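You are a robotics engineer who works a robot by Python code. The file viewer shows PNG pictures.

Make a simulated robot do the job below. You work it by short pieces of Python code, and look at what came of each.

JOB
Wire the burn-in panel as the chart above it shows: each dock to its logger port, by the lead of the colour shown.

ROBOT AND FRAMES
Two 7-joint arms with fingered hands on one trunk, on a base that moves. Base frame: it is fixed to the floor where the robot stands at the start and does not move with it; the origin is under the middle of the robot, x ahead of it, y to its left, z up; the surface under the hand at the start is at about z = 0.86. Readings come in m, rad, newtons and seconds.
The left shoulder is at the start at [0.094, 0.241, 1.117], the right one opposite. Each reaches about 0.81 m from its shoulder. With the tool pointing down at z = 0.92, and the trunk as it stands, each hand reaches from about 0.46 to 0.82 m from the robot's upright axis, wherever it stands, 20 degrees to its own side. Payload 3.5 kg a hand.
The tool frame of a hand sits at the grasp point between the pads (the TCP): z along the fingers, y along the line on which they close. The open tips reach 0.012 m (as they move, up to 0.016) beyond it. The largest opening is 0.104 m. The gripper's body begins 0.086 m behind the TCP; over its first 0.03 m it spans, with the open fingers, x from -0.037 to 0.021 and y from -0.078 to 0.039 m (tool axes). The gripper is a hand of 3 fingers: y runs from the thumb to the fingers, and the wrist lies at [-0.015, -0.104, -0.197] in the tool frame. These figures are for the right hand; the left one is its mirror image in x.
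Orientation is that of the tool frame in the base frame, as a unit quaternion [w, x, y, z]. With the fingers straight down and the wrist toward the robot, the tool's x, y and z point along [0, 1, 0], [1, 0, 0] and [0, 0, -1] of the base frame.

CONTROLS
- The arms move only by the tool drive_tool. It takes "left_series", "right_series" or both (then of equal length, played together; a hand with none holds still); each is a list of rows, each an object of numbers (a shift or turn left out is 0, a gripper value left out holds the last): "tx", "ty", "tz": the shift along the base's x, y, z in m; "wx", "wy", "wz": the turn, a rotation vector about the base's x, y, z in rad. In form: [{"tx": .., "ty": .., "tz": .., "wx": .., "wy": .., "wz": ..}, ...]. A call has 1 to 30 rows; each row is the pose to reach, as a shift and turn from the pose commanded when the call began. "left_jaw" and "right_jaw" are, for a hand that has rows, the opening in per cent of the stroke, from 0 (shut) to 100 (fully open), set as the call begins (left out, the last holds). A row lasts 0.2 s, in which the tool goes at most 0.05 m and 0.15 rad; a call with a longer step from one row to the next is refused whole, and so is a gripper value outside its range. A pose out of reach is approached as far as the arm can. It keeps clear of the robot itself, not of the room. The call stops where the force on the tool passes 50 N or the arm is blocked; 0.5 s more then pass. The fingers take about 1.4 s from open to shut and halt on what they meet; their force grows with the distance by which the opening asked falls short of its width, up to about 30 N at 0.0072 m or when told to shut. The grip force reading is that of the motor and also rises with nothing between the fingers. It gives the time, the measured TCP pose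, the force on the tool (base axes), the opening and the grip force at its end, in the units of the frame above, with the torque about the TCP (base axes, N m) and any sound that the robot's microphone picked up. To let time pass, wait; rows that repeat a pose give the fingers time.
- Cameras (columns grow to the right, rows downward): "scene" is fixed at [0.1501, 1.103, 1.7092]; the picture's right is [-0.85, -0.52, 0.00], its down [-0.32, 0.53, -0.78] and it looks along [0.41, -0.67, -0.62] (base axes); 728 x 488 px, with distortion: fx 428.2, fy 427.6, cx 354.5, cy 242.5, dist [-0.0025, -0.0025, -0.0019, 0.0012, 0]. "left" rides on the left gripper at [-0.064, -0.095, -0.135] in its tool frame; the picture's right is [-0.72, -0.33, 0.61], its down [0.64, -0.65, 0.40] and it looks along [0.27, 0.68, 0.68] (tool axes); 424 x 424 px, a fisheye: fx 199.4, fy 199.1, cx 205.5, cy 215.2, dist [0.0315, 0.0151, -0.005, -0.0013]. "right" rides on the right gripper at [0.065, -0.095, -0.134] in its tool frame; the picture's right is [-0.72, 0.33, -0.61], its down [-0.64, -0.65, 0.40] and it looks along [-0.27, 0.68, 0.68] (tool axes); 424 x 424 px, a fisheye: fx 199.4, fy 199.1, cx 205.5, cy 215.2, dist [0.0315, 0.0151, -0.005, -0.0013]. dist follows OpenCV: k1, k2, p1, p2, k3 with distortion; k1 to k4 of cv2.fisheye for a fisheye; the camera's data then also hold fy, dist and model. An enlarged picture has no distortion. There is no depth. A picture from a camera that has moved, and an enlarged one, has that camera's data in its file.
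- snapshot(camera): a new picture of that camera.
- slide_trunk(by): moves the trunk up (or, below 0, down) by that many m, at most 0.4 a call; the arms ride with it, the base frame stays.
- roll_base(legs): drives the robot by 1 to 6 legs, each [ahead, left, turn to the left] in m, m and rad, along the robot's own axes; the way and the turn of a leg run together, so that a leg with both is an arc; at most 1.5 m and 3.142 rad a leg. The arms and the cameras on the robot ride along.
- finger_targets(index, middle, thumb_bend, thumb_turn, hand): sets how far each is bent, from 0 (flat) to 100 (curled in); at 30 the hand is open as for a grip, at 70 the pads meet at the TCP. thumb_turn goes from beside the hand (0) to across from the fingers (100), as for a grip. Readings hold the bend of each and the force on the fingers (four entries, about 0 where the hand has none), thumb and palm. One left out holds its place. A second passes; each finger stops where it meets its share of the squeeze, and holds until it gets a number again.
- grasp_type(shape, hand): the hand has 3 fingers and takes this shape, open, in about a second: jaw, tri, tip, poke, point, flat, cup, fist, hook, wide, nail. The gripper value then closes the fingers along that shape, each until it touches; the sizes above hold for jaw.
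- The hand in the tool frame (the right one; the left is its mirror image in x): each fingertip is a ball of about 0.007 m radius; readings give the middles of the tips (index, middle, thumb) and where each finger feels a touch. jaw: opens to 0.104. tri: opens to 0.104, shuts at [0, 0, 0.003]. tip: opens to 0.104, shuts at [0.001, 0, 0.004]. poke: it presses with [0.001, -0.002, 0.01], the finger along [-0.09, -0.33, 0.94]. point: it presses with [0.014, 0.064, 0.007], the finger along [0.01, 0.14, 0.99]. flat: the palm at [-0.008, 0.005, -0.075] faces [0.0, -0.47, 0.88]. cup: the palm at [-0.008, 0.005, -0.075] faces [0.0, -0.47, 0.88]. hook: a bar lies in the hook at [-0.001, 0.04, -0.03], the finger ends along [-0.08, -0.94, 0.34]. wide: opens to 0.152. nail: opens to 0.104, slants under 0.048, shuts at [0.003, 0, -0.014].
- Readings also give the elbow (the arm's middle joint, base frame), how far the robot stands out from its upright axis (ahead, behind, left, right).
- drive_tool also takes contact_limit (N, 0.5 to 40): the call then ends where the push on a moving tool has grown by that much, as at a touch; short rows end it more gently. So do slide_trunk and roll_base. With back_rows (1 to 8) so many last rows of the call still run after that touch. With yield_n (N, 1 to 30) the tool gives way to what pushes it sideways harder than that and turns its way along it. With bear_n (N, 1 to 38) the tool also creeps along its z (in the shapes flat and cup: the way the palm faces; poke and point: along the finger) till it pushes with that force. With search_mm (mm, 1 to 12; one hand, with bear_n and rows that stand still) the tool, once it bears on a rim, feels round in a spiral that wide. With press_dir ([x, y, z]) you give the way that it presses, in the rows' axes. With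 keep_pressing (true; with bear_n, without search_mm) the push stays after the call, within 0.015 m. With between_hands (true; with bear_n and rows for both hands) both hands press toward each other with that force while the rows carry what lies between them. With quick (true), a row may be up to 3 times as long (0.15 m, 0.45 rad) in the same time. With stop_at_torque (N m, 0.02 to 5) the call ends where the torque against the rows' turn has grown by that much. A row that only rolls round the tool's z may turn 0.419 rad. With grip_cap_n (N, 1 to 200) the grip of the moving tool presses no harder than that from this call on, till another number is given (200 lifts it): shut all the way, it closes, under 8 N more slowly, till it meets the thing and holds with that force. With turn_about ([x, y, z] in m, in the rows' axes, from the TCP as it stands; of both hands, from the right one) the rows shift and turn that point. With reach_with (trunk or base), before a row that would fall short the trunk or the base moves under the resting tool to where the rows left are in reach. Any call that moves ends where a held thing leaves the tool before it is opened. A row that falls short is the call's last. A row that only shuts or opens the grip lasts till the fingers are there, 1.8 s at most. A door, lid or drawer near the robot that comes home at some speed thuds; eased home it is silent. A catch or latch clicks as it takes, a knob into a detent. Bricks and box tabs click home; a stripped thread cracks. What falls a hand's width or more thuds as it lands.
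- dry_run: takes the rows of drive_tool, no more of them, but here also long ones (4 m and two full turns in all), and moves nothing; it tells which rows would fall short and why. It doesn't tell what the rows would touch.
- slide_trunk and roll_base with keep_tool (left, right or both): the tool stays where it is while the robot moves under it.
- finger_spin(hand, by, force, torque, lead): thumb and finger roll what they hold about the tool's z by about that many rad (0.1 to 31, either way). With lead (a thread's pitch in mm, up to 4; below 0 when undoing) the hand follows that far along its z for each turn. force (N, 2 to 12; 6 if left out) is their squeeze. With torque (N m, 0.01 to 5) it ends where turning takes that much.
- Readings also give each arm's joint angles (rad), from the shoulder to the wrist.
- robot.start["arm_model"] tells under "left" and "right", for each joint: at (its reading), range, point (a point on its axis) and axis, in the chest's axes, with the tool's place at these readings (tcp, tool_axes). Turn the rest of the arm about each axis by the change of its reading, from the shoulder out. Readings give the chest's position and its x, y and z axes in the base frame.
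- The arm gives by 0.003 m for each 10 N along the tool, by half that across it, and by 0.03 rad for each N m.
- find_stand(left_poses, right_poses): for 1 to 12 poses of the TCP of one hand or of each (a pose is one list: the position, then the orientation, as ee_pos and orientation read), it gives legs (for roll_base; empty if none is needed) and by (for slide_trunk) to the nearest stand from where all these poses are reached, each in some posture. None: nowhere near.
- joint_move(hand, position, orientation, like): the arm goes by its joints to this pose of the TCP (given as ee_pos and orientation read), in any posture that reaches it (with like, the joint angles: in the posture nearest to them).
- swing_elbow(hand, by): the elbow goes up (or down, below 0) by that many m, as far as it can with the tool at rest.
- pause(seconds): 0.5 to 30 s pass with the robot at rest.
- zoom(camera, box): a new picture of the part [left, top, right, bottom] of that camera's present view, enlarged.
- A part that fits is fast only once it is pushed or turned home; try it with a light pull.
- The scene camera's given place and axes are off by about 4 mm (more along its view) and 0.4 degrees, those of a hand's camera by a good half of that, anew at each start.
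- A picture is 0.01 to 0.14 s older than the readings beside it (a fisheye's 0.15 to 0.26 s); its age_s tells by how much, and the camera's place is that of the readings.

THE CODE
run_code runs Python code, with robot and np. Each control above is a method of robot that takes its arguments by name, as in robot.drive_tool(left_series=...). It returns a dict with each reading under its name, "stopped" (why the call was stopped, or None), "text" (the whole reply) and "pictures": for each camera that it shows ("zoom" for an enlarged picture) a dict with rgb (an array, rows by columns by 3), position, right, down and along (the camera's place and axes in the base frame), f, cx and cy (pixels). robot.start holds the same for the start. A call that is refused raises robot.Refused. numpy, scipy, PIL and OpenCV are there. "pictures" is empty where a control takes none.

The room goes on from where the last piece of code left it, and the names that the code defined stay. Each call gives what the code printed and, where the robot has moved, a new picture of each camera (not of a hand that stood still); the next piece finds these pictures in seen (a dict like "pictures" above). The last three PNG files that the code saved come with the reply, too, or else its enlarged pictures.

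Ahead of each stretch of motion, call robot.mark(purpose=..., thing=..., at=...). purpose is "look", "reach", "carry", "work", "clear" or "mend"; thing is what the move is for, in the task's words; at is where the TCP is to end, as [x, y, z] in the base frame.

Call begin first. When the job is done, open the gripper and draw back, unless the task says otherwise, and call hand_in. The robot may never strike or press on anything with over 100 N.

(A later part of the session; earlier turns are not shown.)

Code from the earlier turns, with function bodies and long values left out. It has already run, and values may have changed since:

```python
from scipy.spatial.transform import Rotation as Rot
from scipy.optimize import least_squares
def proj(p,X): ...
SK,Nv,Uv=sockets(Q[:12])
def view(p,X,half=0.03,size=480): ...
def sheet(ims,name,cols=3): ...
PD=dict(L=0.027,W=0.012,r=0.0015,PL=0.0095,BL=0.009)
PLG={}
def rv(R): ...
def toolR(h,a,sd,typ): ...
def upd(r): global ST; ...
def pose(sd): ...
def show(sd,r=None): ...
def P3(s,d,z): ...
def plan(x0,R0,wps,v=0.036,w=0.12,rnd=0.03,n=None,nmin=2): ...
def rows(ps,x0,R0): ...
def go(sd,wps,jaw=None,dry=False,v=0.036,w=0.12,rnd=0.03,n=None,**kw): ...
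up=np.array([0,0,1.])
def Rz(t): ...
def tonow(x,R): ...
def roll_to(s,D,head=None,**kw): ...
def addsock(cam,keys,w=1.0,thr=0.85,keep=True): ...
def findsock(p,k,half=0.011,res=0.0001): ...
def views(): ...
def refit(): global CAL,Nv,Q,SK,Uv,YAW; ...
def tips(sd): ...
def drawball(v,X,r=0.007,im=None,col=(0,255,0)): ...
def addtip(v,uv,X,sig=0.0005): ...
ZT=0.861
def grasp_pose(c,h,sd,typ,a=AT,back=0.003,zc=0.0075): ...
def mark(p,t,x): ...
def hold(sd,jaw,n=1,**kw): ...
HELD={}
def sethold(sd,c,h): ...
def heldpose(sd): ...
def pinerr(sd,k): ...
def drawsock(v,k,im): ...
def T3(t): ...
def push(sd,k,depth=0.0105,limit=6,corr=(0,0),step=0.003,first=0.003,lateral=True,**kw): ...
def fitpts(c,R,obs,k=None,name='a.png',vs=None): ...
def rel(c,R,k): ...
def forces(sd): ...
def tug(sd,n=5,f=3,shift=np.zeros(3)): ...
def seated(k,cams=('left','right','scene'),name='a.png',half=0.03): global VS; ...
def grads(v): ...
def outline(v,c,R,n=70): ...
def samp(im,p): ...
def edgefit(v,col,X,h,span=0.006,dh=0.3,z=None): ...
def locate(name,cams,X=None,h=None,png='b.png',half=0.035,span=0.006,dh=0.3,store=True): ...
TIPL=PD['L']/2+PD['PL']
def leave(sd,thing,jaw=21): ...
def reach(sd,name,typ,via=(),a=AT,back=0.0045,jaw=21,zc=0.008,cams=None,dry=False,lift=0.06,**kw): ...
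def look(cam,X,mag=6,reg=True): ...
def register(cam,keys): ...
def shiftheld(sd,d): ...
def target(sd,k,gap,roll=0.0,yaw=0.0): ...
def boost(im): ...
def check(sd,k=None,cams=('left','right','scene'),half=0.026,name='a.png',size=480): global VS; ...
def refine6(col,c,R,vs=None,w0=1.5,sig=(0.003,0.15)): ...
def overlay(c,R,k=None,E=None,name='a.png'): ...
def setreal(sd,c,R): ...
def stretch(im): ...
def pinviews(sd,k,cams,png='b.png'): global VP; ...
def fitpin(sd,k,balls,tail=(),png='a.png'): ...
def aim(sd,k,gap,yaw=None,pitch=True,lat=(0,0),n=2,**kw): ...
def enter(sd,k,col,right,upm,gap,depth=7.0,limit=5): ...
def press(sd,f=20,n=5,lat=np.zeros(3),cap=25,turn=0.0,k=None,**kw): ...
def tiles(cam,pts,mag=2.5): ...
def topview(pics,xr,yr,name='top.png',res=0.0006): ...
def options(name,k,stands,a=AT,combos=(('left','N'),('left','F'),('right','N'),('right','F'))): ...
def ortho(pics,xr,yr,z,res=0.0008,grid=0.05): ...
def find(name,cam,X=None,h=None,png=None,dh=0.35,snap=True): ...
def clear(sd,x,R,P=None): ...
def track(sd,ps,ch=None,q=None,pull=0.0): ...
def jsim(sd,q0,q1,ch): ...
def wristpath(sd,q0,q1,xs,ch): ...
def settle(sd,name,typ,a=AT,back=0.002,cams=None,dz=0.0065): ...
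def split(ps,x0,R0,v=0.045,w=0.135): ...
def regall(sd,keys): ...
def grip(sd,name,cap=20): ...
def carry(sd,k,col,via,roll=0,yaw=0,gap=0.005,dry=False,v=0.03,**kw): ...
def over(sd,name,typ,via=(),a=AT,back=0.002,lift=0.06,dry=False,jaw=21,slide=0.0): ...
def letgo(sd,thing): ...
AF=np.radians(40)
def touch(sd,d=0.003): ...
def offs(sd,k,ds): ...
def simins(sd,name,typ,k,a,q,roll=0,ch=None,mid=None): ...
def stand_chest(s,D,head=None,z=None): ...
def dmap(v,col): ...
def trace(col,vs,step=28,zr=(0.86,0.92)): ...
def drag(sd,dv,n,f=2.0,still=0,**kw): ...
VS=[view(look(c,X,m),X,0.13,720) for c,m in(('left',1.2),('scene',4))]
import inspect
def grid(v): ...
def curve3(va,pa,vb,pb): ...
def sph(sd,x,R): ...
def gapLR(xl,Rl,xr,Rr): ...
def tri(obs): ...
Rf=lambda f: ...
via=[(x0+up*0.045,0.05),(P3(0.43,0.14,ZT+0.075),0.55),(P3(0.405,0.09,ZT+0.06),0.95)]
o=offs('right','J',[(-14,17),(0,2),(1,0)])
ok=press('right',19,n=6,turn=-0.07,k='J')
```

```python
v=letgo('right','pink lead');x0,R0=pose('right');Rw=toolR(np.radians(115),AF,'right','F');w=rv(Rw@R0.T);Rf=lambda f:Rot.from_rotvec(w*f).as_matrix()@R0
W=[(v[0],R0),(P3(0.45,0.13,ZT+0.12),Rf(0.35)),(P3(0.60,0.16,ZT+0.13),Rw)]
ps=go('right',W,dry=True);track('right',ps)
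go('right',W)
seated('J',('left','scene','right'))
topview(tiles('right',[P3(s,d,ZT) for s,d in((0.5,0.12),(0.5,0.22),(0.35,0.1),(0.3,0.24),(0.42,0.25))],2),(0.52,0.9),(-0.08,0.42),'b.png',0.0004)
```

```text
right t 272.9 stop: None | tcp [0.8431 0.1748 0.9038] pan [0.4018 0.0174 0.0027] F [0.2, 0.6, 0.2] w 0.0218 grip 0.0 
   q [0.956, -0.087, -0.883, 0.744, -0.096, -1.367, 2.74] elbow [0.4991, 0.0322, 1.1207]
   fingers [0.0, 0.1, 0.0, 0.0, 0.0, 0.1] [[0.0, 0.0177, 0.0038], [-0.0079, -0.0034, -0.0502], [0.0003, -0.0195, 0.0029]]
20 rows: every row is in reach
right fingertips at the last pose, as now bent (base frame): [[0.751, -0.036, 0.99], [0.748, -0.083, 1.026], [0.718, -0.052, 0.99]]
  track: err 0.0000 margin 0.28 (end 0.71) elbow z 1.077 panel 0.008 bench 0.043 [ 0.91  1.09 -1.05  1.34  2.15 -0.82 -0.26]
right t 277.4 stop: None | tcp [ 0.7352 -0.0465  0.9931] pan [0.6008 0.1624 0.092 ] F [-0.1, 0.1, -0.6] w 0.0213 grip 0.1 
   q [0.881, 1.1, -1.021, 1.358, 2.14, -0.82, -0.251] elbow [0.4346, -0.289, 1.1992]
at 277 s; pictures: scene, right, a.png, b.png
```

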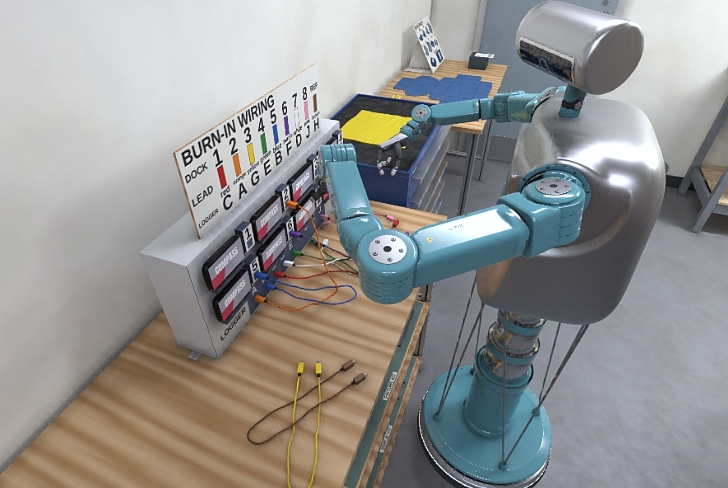

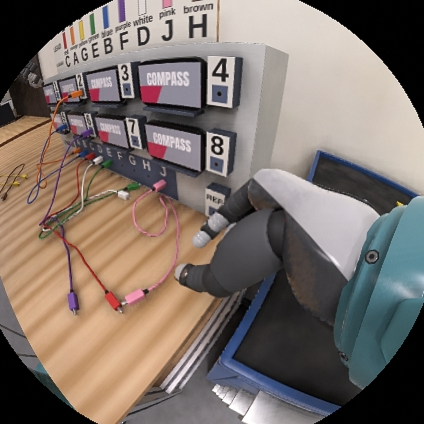

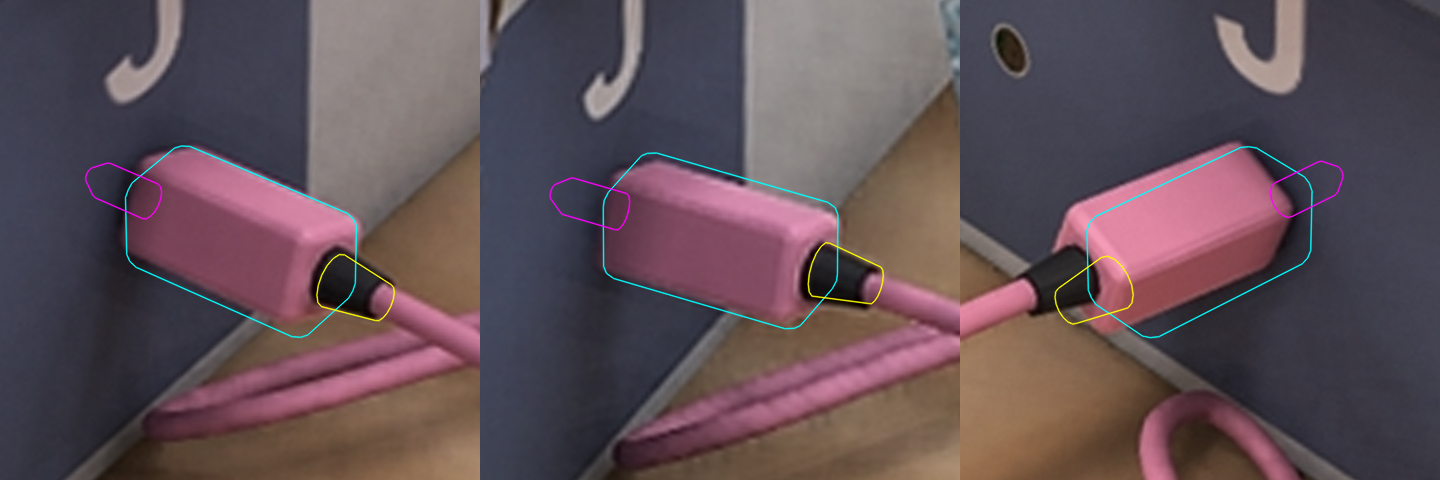

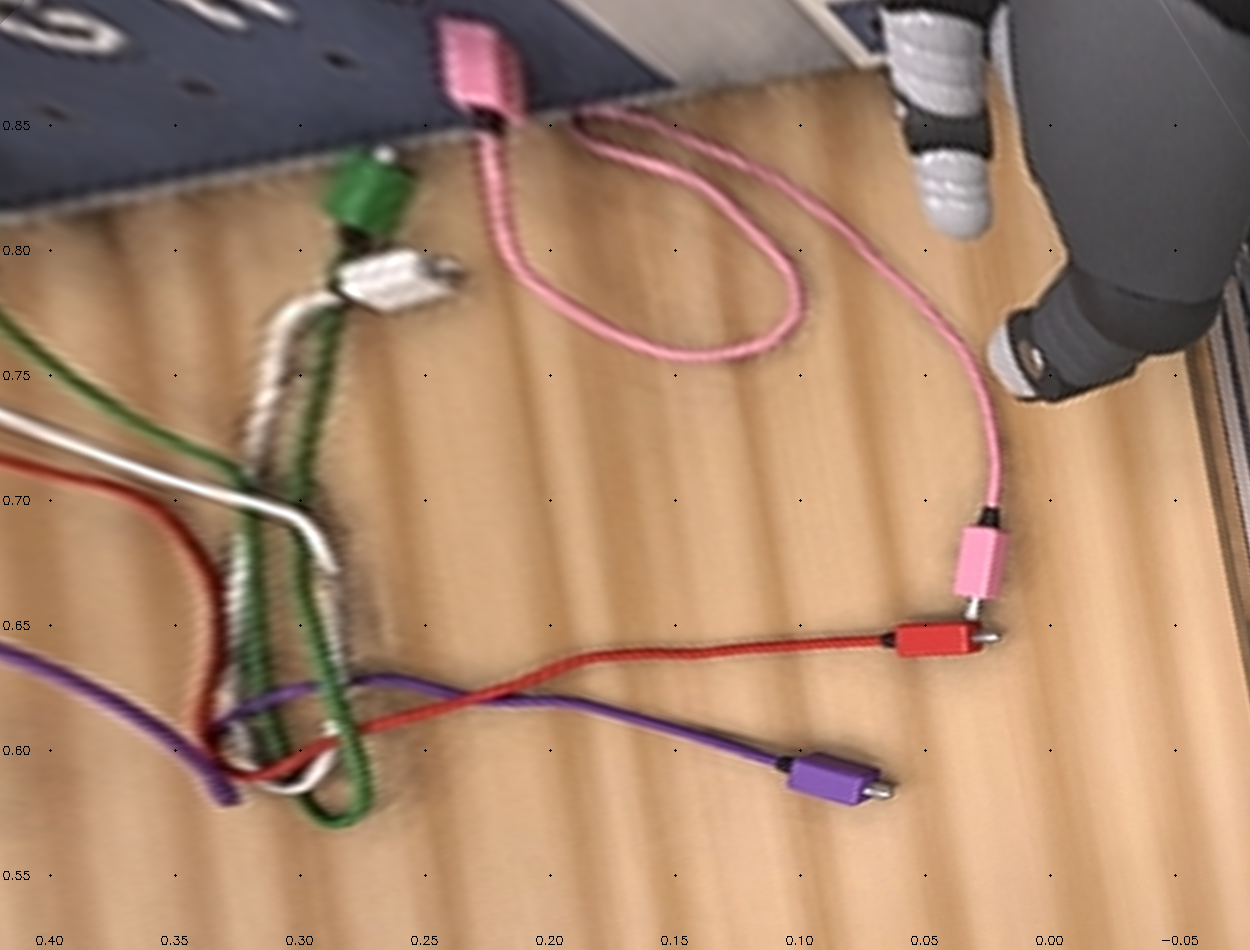

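```python
register('right','H3478R');ims=find('red2','right')+find('pink2','right',(0.675,0.028),171);sheet(ims,'a.png')
xl,Rl=pose('left');via=[(P3(0.33,0.2,ZT+0.22),0.5)]
q=over('left','red2','F',via=via,a=AF,dry=True)
xg,Rg=grasp_pose(*PLG['red2'],'left','F',AF);print(gapLR(xg,Rg,*pose('right')))
for roll in(0,-0.15,-0.3):simins('left','red2','F','1',AF,q,roll=roll,mid=P3(0.25,0.25,ZT+0.2))
```

```text
register right ['H', '3', '4', '7', '8'] shift mm [ 1.4  3.1 -1.3] turn mrad [-1.2 -0.4 -8.4] worst 0.4
   red2 right [0.6478 0.045  0.867 ] -87.7 deg, err 0.14, edges 0.97
   pink2 right [0.6779 0.0282 0.867 ] 169.5 deg, err 0.04, edges 1.00
20 every row is in reach
left fingertips at the last pose, as now bent (base frame): [[0.667, 0.047, 0.878], [0.644, 0.086, 0.911], [0.63, 0.046, 0.879]]
  track: err 0.0000 margin 0.32 (end 0.32) elbow z 1.052 panel 0.087 bench 0.018 [ 0.65 -0.08 -1.18  1.23  0.17 -0.68  1.38]
(np.float64(0.135), (np.int64(4), np.int64(0)))
  track: err 0.0000 margin 0.06 (end 0.23) elbow z 1.020 panel 0.003 bench 0.024 [ 0.84  0.2  -0.4   1.55 -0.39 -1.78  1.91]
  track: err 0.0000 margin 0.07 (end 0.22) elbow z 1.019 panel 0.003 bench 0.024 [ 0.84  0.2  -0.32  1.57 -0.28 -1.79  1.93]
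  track: err 0.0000 margin 0.08 (end 0.22) elbow z 1.018 panel 0.003 bench 0.024 [ 0.84  0.21 -0.25  1.58 -0.15 -1.79  1.95]
at 277 s; pictures: scene, a.png
```

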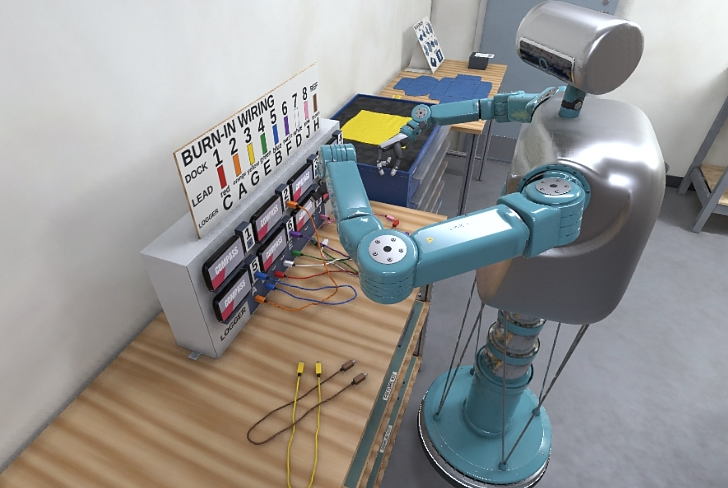

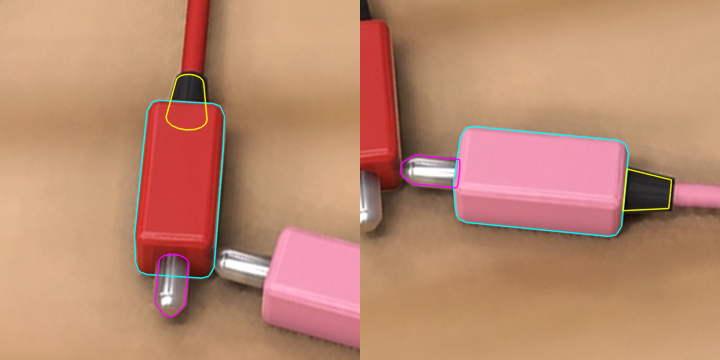

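```python
over('left','red2','F',via=via,a=AF,jaw=20)
ims=find('red2','right',snap=False);c1=PLG['red2'];ims+=find('red2','left',snap=False);sheet(ims,'b.png')
```

```text
left t 281.8 stop: None | tcp [0.6498 0.0492 0.8817] pan [ 0.4916  0.2298 -0.0194] F [0.0, -0.4, -0.5] w 0.02 grip 0.0 
   q [0.738, -0.047, -1.311, 1.236, 0.178, -0.667, 1.536] elbow [0.3809, 0.4064, 1.0673]
   red2 right [0.6452 0.0449 0.867 ] -88.0 deg, err 0.10, edges 0.97
   red2 left [0.6451 0.0457 0.867 ] -88.1 deg, err 0.04, edges 0.59
at 282 s; pictures: scene, left, b.png
```

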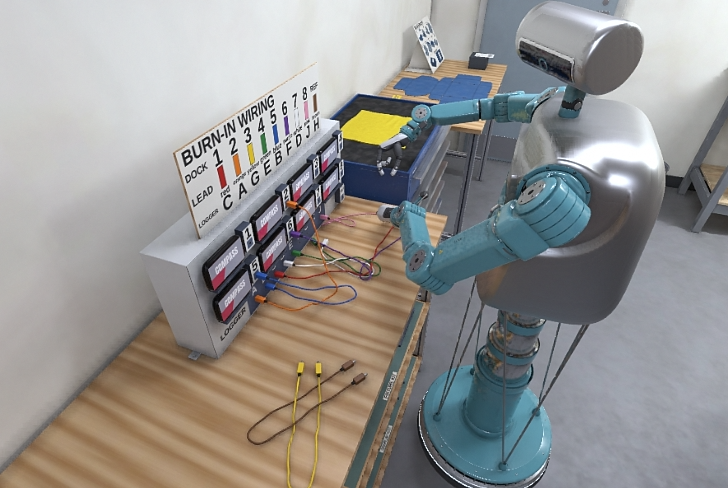

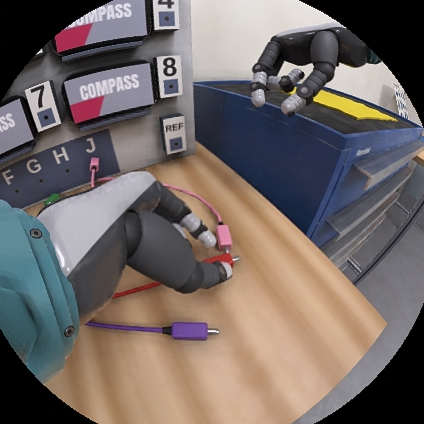

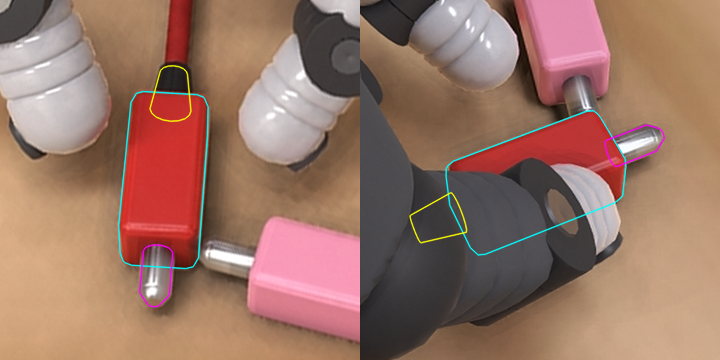

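```python
settle('left','red2','F',a=AF,dz=0.0055,cams=('left','right'))
```

```text
left t 283.1 stop: stopped in row 3 (left hand): the force on the tool changed by as much as was asked; the commanded pose now lies on the row's line, as far along as the tool got | tcp [0.6462 0.0507 0.8725] pan [ 0.4895  0.233  -0.0286] F [0.1, -0.2, 0.9] w 0.0215 grip 0.1 
   q [0.773, -0.035, -1.395, 1.218, 0.162, -0.632, 1.642] elbow [0.3848, 0.4096, 1.0705]
   tips z [0.8697 0.8692]
at 283 s; pictures: scene, left, a.png
```

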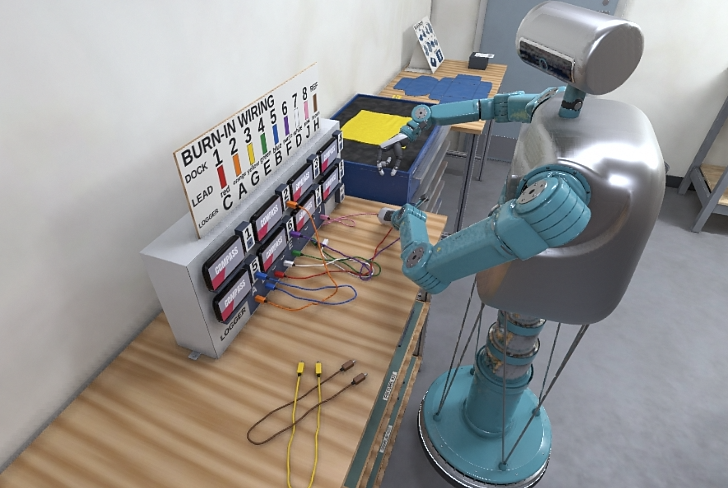

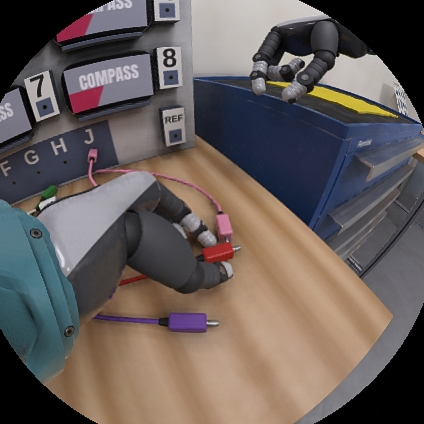

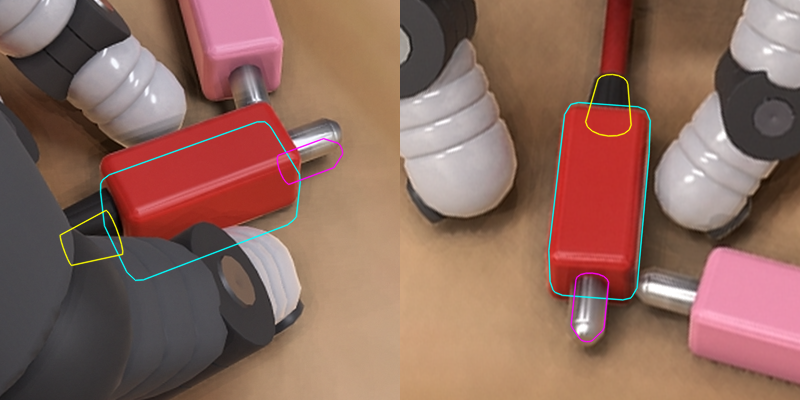

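```python
ok=grip('left','red2')
x0,R0=pose('left');xi,Ri=target('left','1',0.006,-0.25,0.03);w=rv(Ri@R0.T);Rf=lambda f:Rot.from_rotvec(w*f).as_matrix()@R0
for fr in((0.0,0.2,0.55),(0.0,0.1,0.4),(0,0.3,0.7)):
    W1=[(x0+up*0.05,Rf(fr[0])),(P3(0.33,0.21,ZT+0.16),Rf(fr[1])),(P3(0.11,0.18,ZT+0.245),Rf(fr[2]))]
    W2=[(P3(-0.05,0.13,ZT+0.255),Rf(0.95)),(xi-Nv*0.022+up*0.003,Ri),(xi,Ri)]
    q=track('left',plan(x0,R0,W1));track('left',plan(*W1[-1],W2),q=q)
```

```text
left t 284.6 stop: None | tcp [0.646  0.051  0.8726] pan [ 0.4892  0.2332 -0.0285] F [0.3, 1.0, -0.5] w 0.0087 grip 8.7 
   q [0.773, -0.033, -1.393, 1.222, 0.161, -0.634, 1.641] elbow [0.3853, 0.4136, 1.074]
   fingers [7.7, 0.1, 0.0, 0.0, 8.2, 0.0] [[-0.0008, 0.0119, 0.0042], [0.0086, -0.0036, -0.0538], [0.0003, -0.0111, 0.0029]]
held at [-0.0004  0.0004  0.0076]
   square grip
  track: err 0.0000 margin 0.19 (end 0.19) elbow z 1.075 panel 0.126 bench 0.026 [ 0.79  0.82 -0.77  2.32  0.45 -1.6   2.14]
  track: err 0.0000 margin 0.10 (end 0.16) elbow z 1.145 panel 0.021 bench 0.229 [ 1.02  0.56 -0.76  1.66  0.28 -1.85  2.42]
  track: err 0.0000 margin 0.23 (end 0.23) elbow z 1.075 panel 0.117 bench 0.026 [ 0.87  1.01 -0.87  2.28  0.62 -1.24  1.98]
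  track: err 0.0000 margin 0.14 (end 0.19) elbow z 1.176 panel 0.021 bench 0.232 [ 1.1   0.62 -0.89  1.66  0.38 -1.82  2.51]
  track: err 0.0000 margin 0.08 (end 0.08) elbow z 1.073 panel 0.137 bench 0.026 [ 0.74  0.59 -0.7   2.3   0.24 -1.92  2.21]
  track: err 0.0000 margin 0.07 (end 0.14) elbow z 1.107 panel 0.021 bench 0.181 [ 0.95  0.49 -0.63  1.66  0.16 -1.87  2.31]
at 285 s; pictures: scene, left
```

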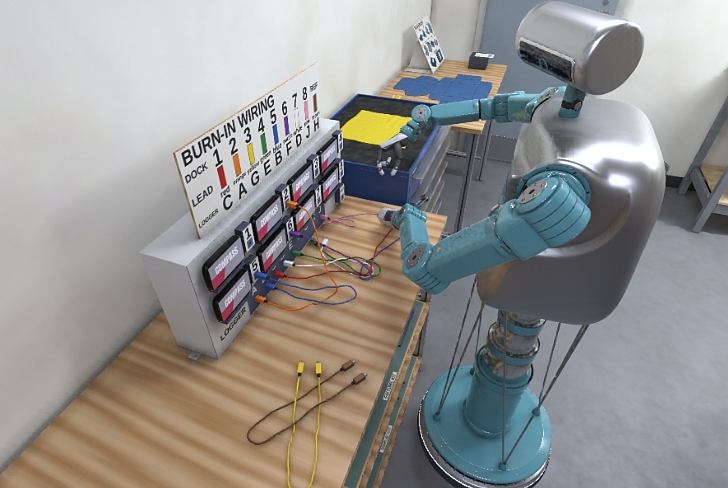

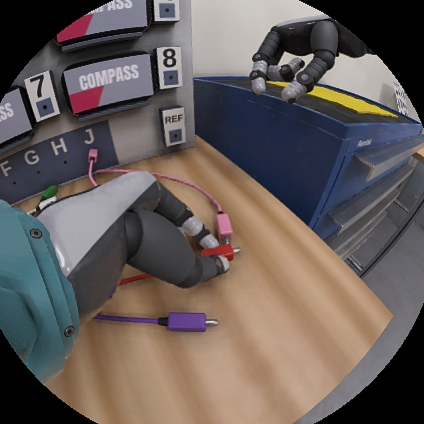

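```python
W1=[(x0+up*0.05,R0),(P3(0.33,0.21,ZT+0.16),Rf(0.1)),(P3(0.09,0.18,ZT+0.245),Rf(0.45))]
go('left',W1,dry=True)
mark('carry','red lead to dock 1',target('left','1',-PD['PL'],-0.25,0.03)[0])
go('left',W1,v=0.032);forces('left')
X=P3(0.2,0.17,ZT+0.06)
sheet([boost(view(look(c,X,m),X,0.2,700)['rgb']) for c,m in(('scene',3),('right',2))],'a.png')
```

```text
16 rows: every row is in reach
left fingertips at the last pose, as now bent (base frame): [[0.638, 0.458, 1.102], [0.597, 0.482, 1.138], [0.622, 0.442, 1.105]]
left t 288.6 stop: None | tcp [0.6268 0.4511 1.1055] pan [0.0919 0.182  0.2044] F [0.5, 0.0, -0.6] w 0.0102 grip 9.1 
   q [0.817, 1.03, -0.806, 2.304, 0.607, -1.29, 2.023] elbow [0.2714, 0.6844, 1.1809]
   force right 0.1 out -0.5 up -0.6 [7.1, 0.0, 0.0, 0.1, 7.2, 0.0] [-0.0008, 0.0119, 0.0042] [-0.0012, -0.0107, 0.0038]
at 289 s; pictures: scene, left, a.png
```

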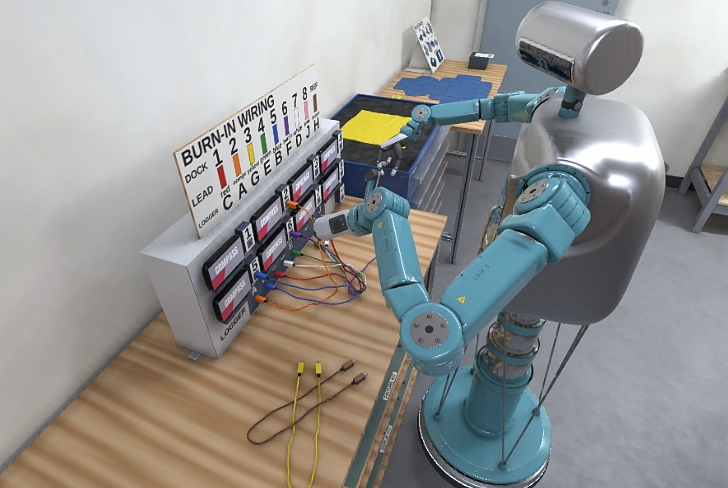

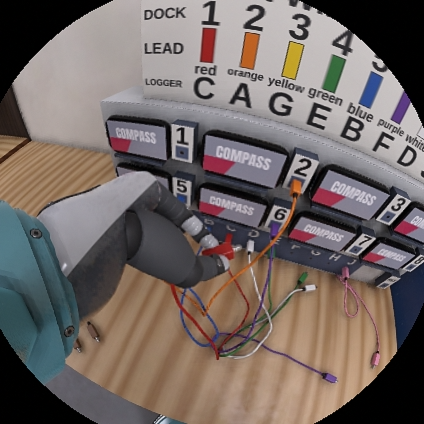

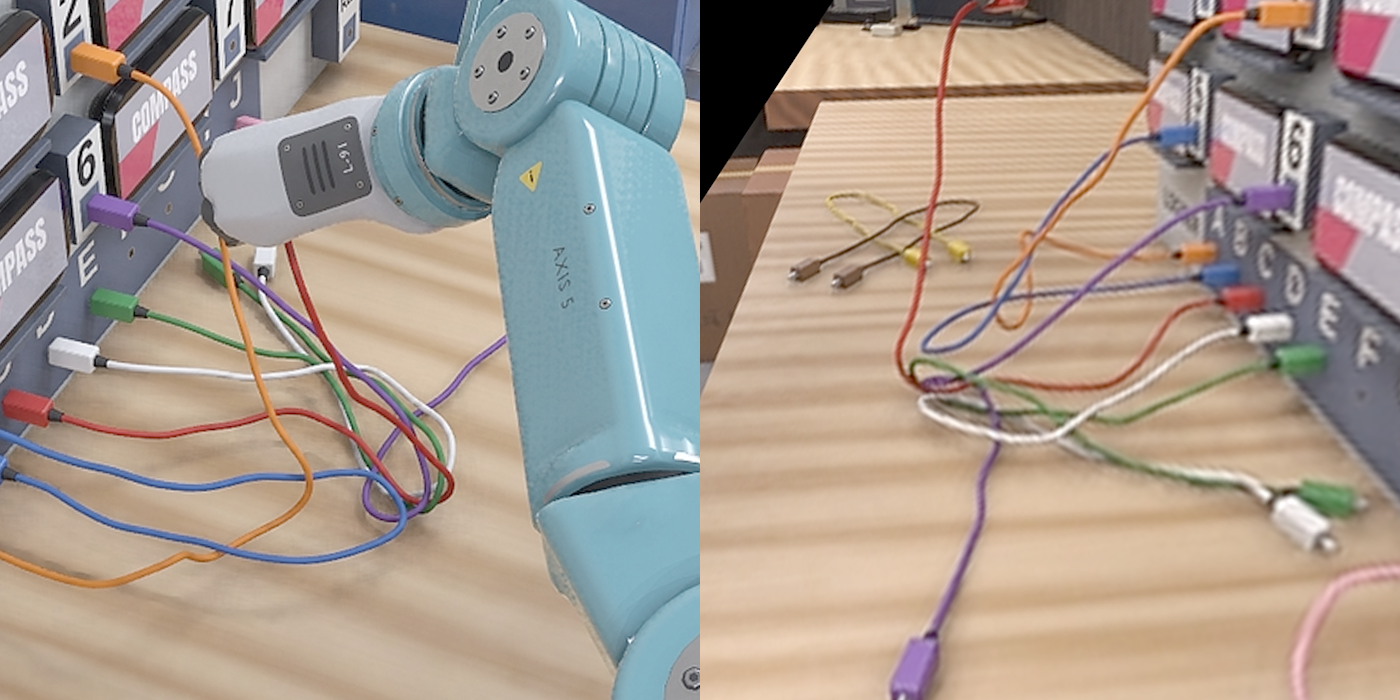

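```python
via=[(P3(-0.045,0.125,ZT+0.25),0.8)]
carry('left','1','red',via,roll=-0.25,yaw=0.03,gap=0.006,dry=True,v=0.022)
carry('left','1','red',via,roll=-0.25,yaw=0.03,gap=0.006,v=0.022)
register('left','137');register('right','3478R');check('left','1',('left','right','scene'),size=520)
```

```text
15 every row is in reach
left fingertips at the last pose, as now bent (base frame): [[0.735, 0.581, 1.097], [0.689, 0.568, 1.141], [0.739, 0.559, 1.103]]
  track: err 0.0000 margin 0.13 (end 0.18) elbow z 1.170 panel 0.021 bench 0.232 [ 1.08  0.61 -0.85  1.66  0.36 -1.83  2.48]
left t 291.8 stop: None | tcp [0.7333 0.5691 1.1017] pan [-0.0056  0.0565  0.2006] F [0.4, -0.4, -0.1] w 0.0102 grip 8.9 
   q [1.086, 0.602, -0.86, 1.656, 0.354, -1.834, 2.487] elbow [0.3836, 0.6085, 1.1737]
   force right 0.5 out -0.3 up -0.1 [7.4, 0.0, 0.0, 0.0, 7.3, 0.0] [-0.0011, 0.0107, 0.0038] [-0.0012, -0.0107, 0.0038]
  register left ['1'] shift mm [0.6 1.5 0.8] turn mrad [ 1.  -0.4  0.2] worst 0.1
  register right ['3', '4', '7', '8'] shift mm [ 2.   1.4 -1. ] turn mrad [-1.4 -0.2 -1.1] worst 0.3
   pin tip: right -0.8, gap 5.7, up -0.1 mm; axis right -2.0 up -0.3 deg
at 292 s; pictures: scene, left, a.png
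```

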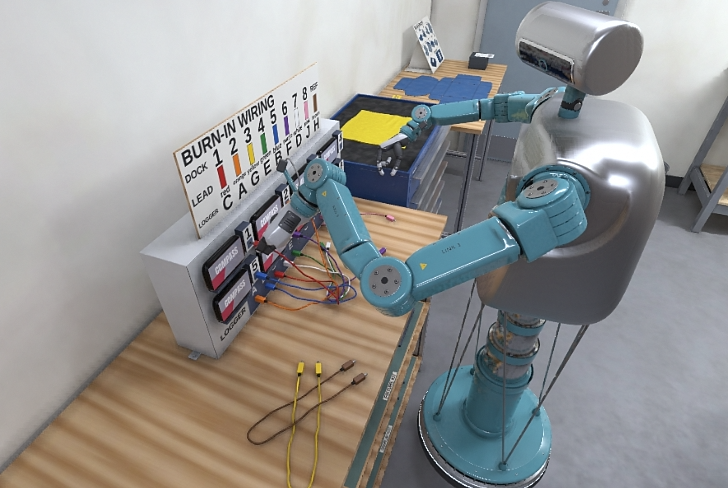

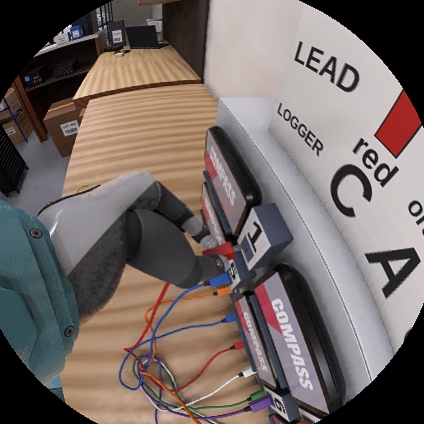

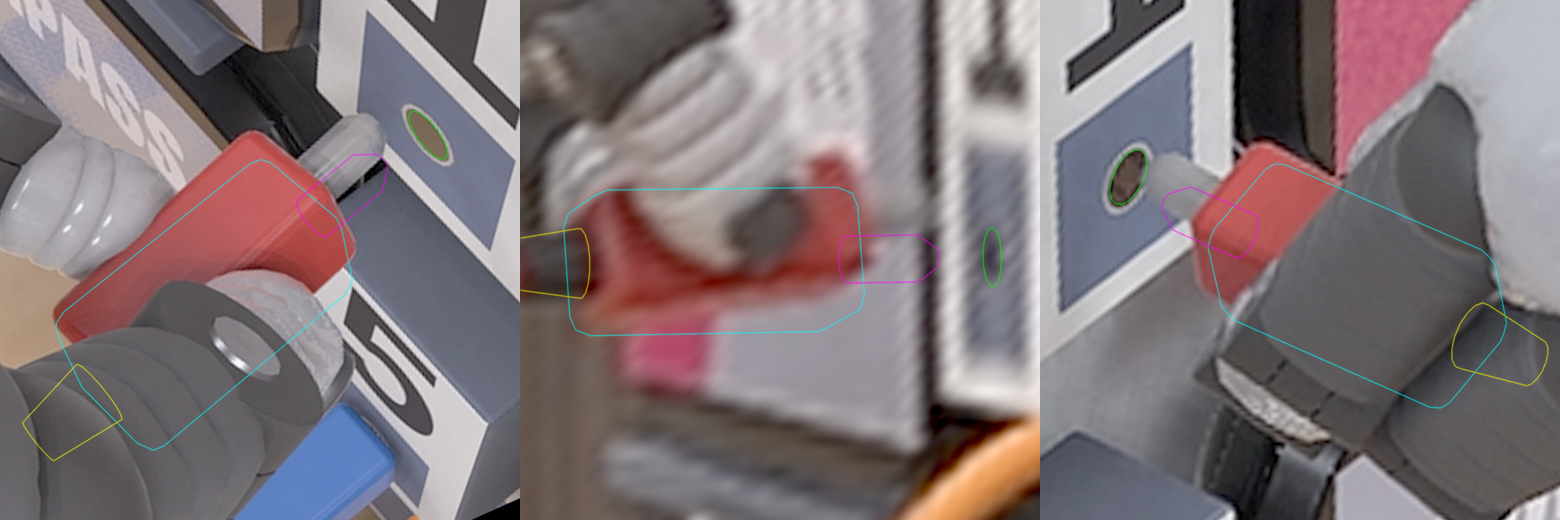

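```python
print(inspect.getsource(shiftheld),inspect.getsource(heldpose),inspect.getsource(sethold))
def refit(sd,k,tipd,reard):
    "pixel offsets (actual minus model) of the pin tip and of the rear face, per view"
    c,R=heldpose(sd);A=c+R[:,0]*TIPL;B=c-R[:,0]*PD['L']/2
    def f(p):
        dR=Rot.from_rotvec(R[:,1]*p[3]+R[:,2]*p[4]).as_matrix();o=[]
        for v,dt,dr in zip(VS,tipd,reard):
            if dt is not None:o+=list((proj(v,c+p[:3]+dR@(A-c))-proj(v,A)-dt)/4)
            if dr is not None:o+=list((proj(v,c+p[:3]+dR@(B-c))-proj(v,B)-dr)/6)
        return np.r_[o,p[:3]/0.003,p[3:]/0.2]
    s=least_squares(f,np.zeros(5),x_scale=[.001]*3+[.05]*2);p=s.x;dR=Rot.from_rotvec(R[:,1]*p[3]+R[:,2]*p[4]).as_matrix()
    x,Rt=pose(sd);HELD[sd]=(Rt.T@(c+p[:3]-x),Rt.T@dR@R);print('   res',s.fun[:-5].round(1));pinerr(sd,k)
    c,R=heldpose(sd);t=(c+R[:,0]*TIPL-SK[k])*1000;return t@Uv,t[2],-t@Nv
o=refit('left','1',[(-2,-38),(-6,-50),(-16,-38)],[(-3,-13),(0,-4),None])
check('left','1',('left','right','scene'),size=520)
```

```text
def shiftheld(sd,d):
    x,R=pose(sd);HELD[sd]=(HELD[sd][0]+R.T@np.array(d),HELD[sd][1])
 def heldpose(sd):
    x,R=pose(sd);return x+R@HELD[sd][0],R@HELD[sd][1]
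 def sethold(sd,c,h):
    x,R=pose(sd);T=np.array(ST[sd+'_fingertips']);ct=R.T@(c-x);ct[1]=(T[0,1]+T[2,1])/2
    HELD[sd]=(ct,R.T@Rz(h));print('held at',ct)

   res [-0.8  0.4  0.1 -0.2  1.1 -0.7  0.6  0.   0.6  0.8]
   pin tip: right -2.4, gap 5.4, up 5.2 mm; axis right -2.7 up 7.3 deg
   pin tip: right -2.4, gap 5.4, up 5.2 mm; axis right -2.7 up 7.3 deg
at 292 s; pictures: a.png
```

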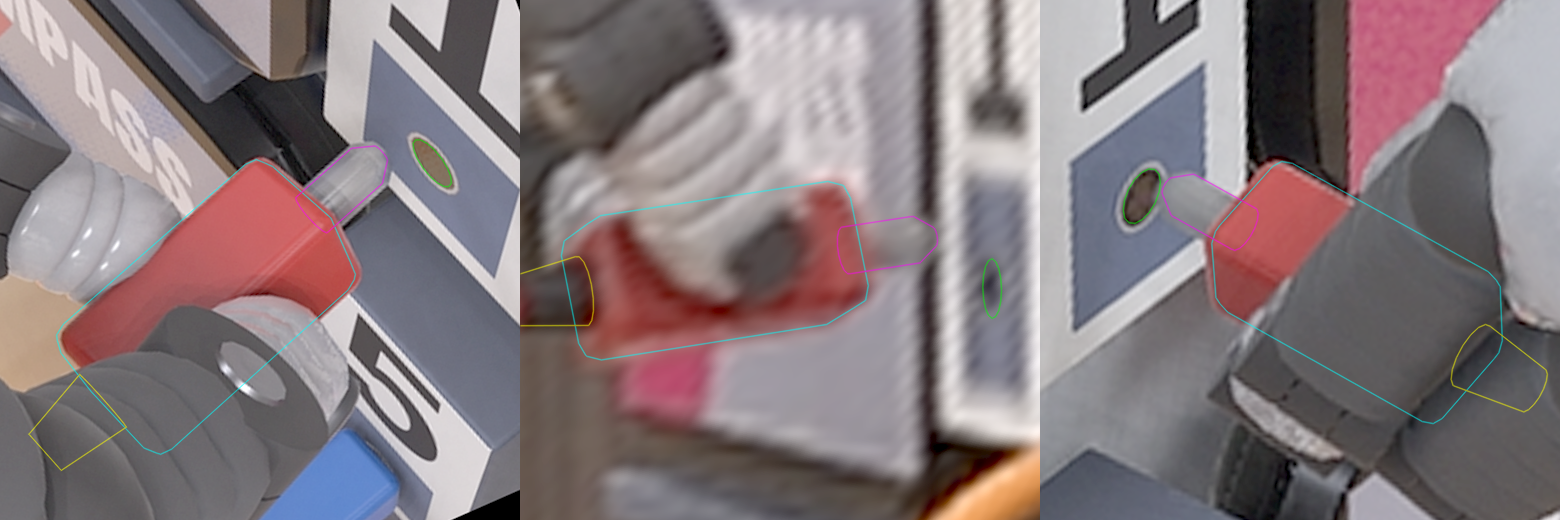

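```python
def aim2(sd,k,gap,frac=1.0,yaw=None,dry=False):
    c,Rp=heldpose(sd);tip=c+Rp[:,0]*TIPL;x,R=pose(sd);a=Rp[:,0]
    want=Rz(yaw)@Nv if yaw is not None else np.array([a[0],a[1],0])/np.hypot(a[0],a[1])
    w=np.cross(a,want);w=w/max(np.linalg.norm(w),1e-9)*np.arccos(np.clip(a@want,-1,1))*frac;dR=Rot.from_rotvec(w).as_matrix()
    xn=SK[k]-Nv*gap+dR@(x-tip);n=max(2,int(np.ceil(np.linalg.norm(w)/0.1))+1)
    ps=[(x+(xn-x)*f,Rot.from_rotvec(w*f).as_matrix()@R) for f in np.sin(np.arange(1,n+1)/n*np.pi/2)]
    if dry: print(robot.dry_run(**{sd+'_series':rows(ps+[(xn+Nv*0.018,ps[-1][1])],x,R)})['text'][:200]);track(sd,ps+[(xn+Nv*0.018,ps[-1][1])]);return
    upd(robot.drive_tool(**{sd+'_series':rows(ps+[ps[-1]],x,R)}));show(sd);forces(sd);pinerr(sd,k)
aim2('left','1',0.0035,0.75,dry=True)
aim2('left','1',0.0035,0.75)
register('left','1');register('right','3478R');check('left','1',('left','right','scene'),size=520)
```

```text
every row is in reach
left fingertips at the last pose, as now bent (base frame): [[0.755, 0.581, 1.094], [0.713, 0.569, 1.143], [0.759, 0.56, 1.1]]
  track: err 0.0000 margin 0.13 (end 0.17) elbow z 1.180 panel 0.000 bench 0.232 [ 1.17  0.52 -0.87  1.47  0.4  -1.83  2.4 ]
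left t 293.3 stop: None | tcp [0.7374 0.567  1.0997] pan [-0.0028  0.0528  0.1986] F [0.4, 0.2, 0.3] w 0.0102 grip 9.0 
   q [1.133, 0.559, -0.855, 1.56, 0.405, -1.876, 2.417] elbow [0.3977, 0.6001, 1.1817]
   force right -0.1 out -0.4 up 0.3 [7.4, 0.1, 0.1, 0.0, 7.3, 0.0] [-0.0011, 0.0107, 0.0038] [-0.0012, -0.0107, 0.0038]
   pin tip: right 0.3, gap 1.9, up 0.4 mm; axis right -2.8 up 1.9 deg
  register left none
  register right ['3', '4', '7', '8'] shift mm [ 2.1  1.4 -1.1] turn mrad [-1.5 -0.2 -1. ] worst 0.4
   pin tip: right 0.3, gap 1.9, up 0.4 mm; axis right -2.8 up 1.9 deg
at 294 s; pictures: scene, left, a.png
```

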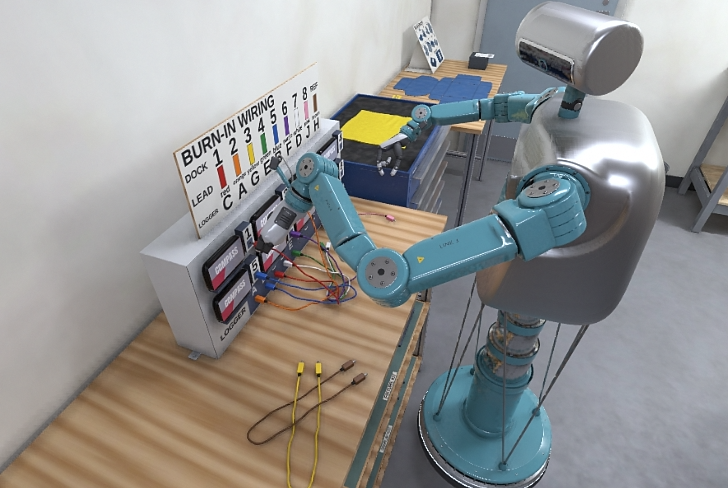

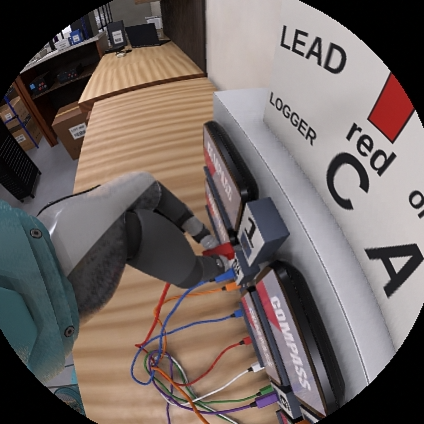

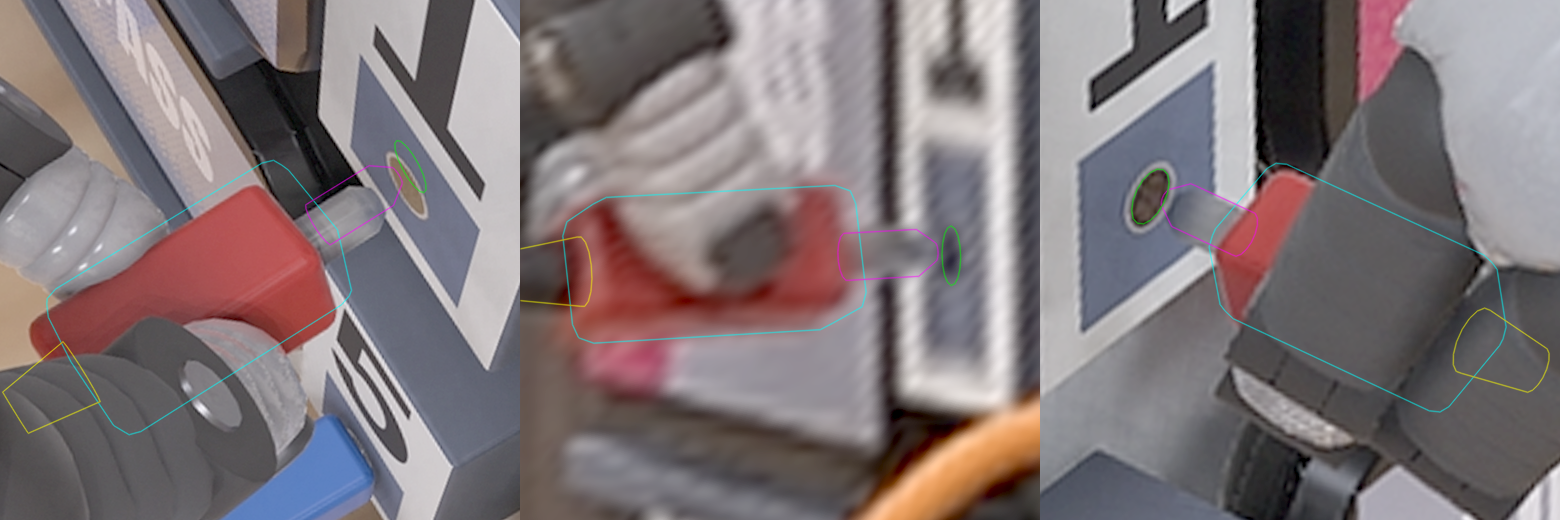

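```python
o=offs('left','1',[(-15,2),(-8,-3),(4,4)])
d=enter('left','1','red',*o)
check('left','1',('left','right','scene'),size=460)
```

```text
res [ 1.  -0.5 -0.8  0.2  0.3  0.1]
   pin tip: right -0.1, gap 2.9, up 0.7 mm; axis right -2.8 up 1.9 deg
left t 295.0 stop: None | tcp [0.7439 0.5685 1.0999] pan [-0.0032  0.0461  0.1988] F [-2.6, -1.5, 0.5] w 0.0106 grip 20.1 
   q [1.145, 0.541, -0.859, 1.513, 0.396, -1.854, 2.403] elbow [0.4042, 0.5943, 1.1845]
   force right 1.0 out 2.8 up 0.5 [13.3, 0.0, 0.0, 0.0, 13.6, 0.0] [-0.0011, 0.0114, 0.0036] [0.0, -0.0112, 0.0029]
   depth by the arm 3.7 mm
   pin tip: right -0.5, gap -3.7, up 0.8 mm; axis right -2.8 up 1.8 deg
at 295 s; pictures: scene, left, a.png
```

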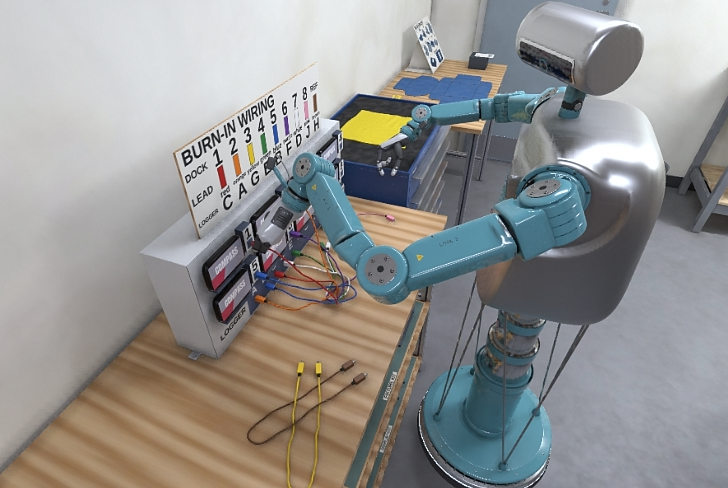

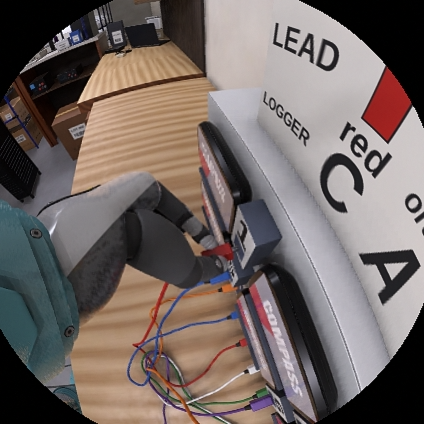

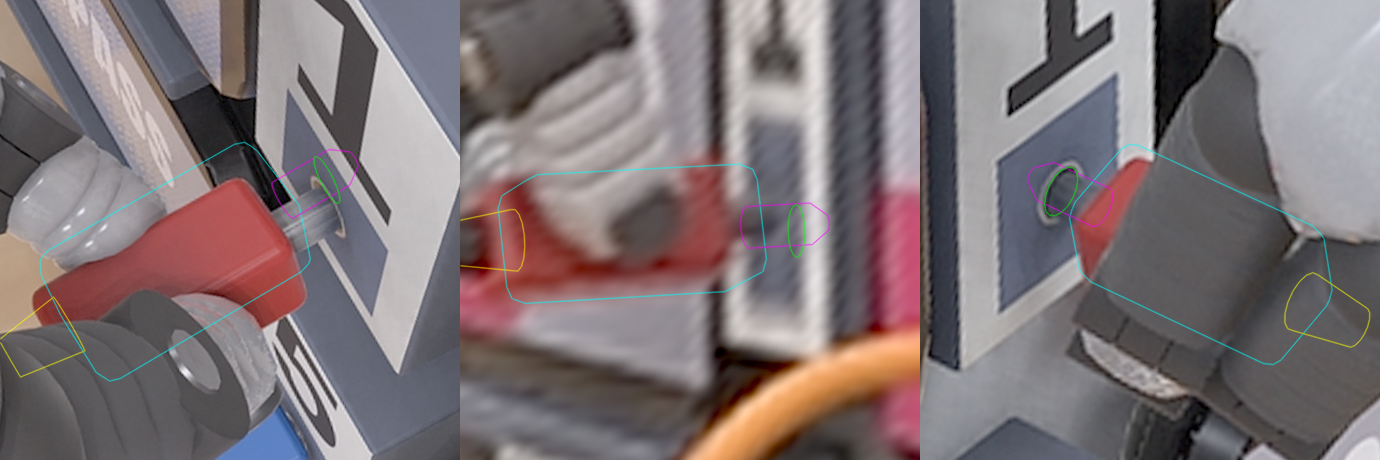

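```python
ok=press('left',19,n=6,lat=Uv*0.0003);print(ok)
if ok: tug('left',n=4,f=2.5)
seated('1',('left','right','scene'))
```

```text
left t 296.6 stop: None | tcp [0.7507 0.5716 1.0987] pan [-0.005   0.0389  0.1976] F [-9.7, 0.2, 1.7] w 0.0091 grip 25.0 
   q [1.159, 0.522, -0.86, 1.47, 0.391, -1.84, 2.391] elbow [0.4076, 0.5908, 1.1881]
   ! heard: snap
   force right -1.9 out 9.5 up 1.7 [24.3, 0.0, 0.0, 0.1, 23.4, 0.0] [-0.0011, 0.0114, 0.0036] [0.0013, -0.0105, 0.0018]
   went 7.2 mm
True
left t 297.7 stop: None | tcp [0.749  0.5691 1.099 ] pan [-0.0029  0.041   0.1979] F [3.4, 1.1, -0.4] w 0.009 grip 24.9 
   q [1.148, 0.532, -0.855, 1.499, 0.389, -1.847, 2.398] elbow [0.402, 0.5897, 1.183]
   force right -0.5 out -3.5 up -0.4 [21.3, 0.1, 0.0, 0.0, 20.8, 0.0] [-0.0011, 0.0114, 0.0036] [-0.0023, -0.01, 0.0027]
   mean [-1.72, 0.75, 0.32]
at 298 s; pictures: scene, left, a.png
```

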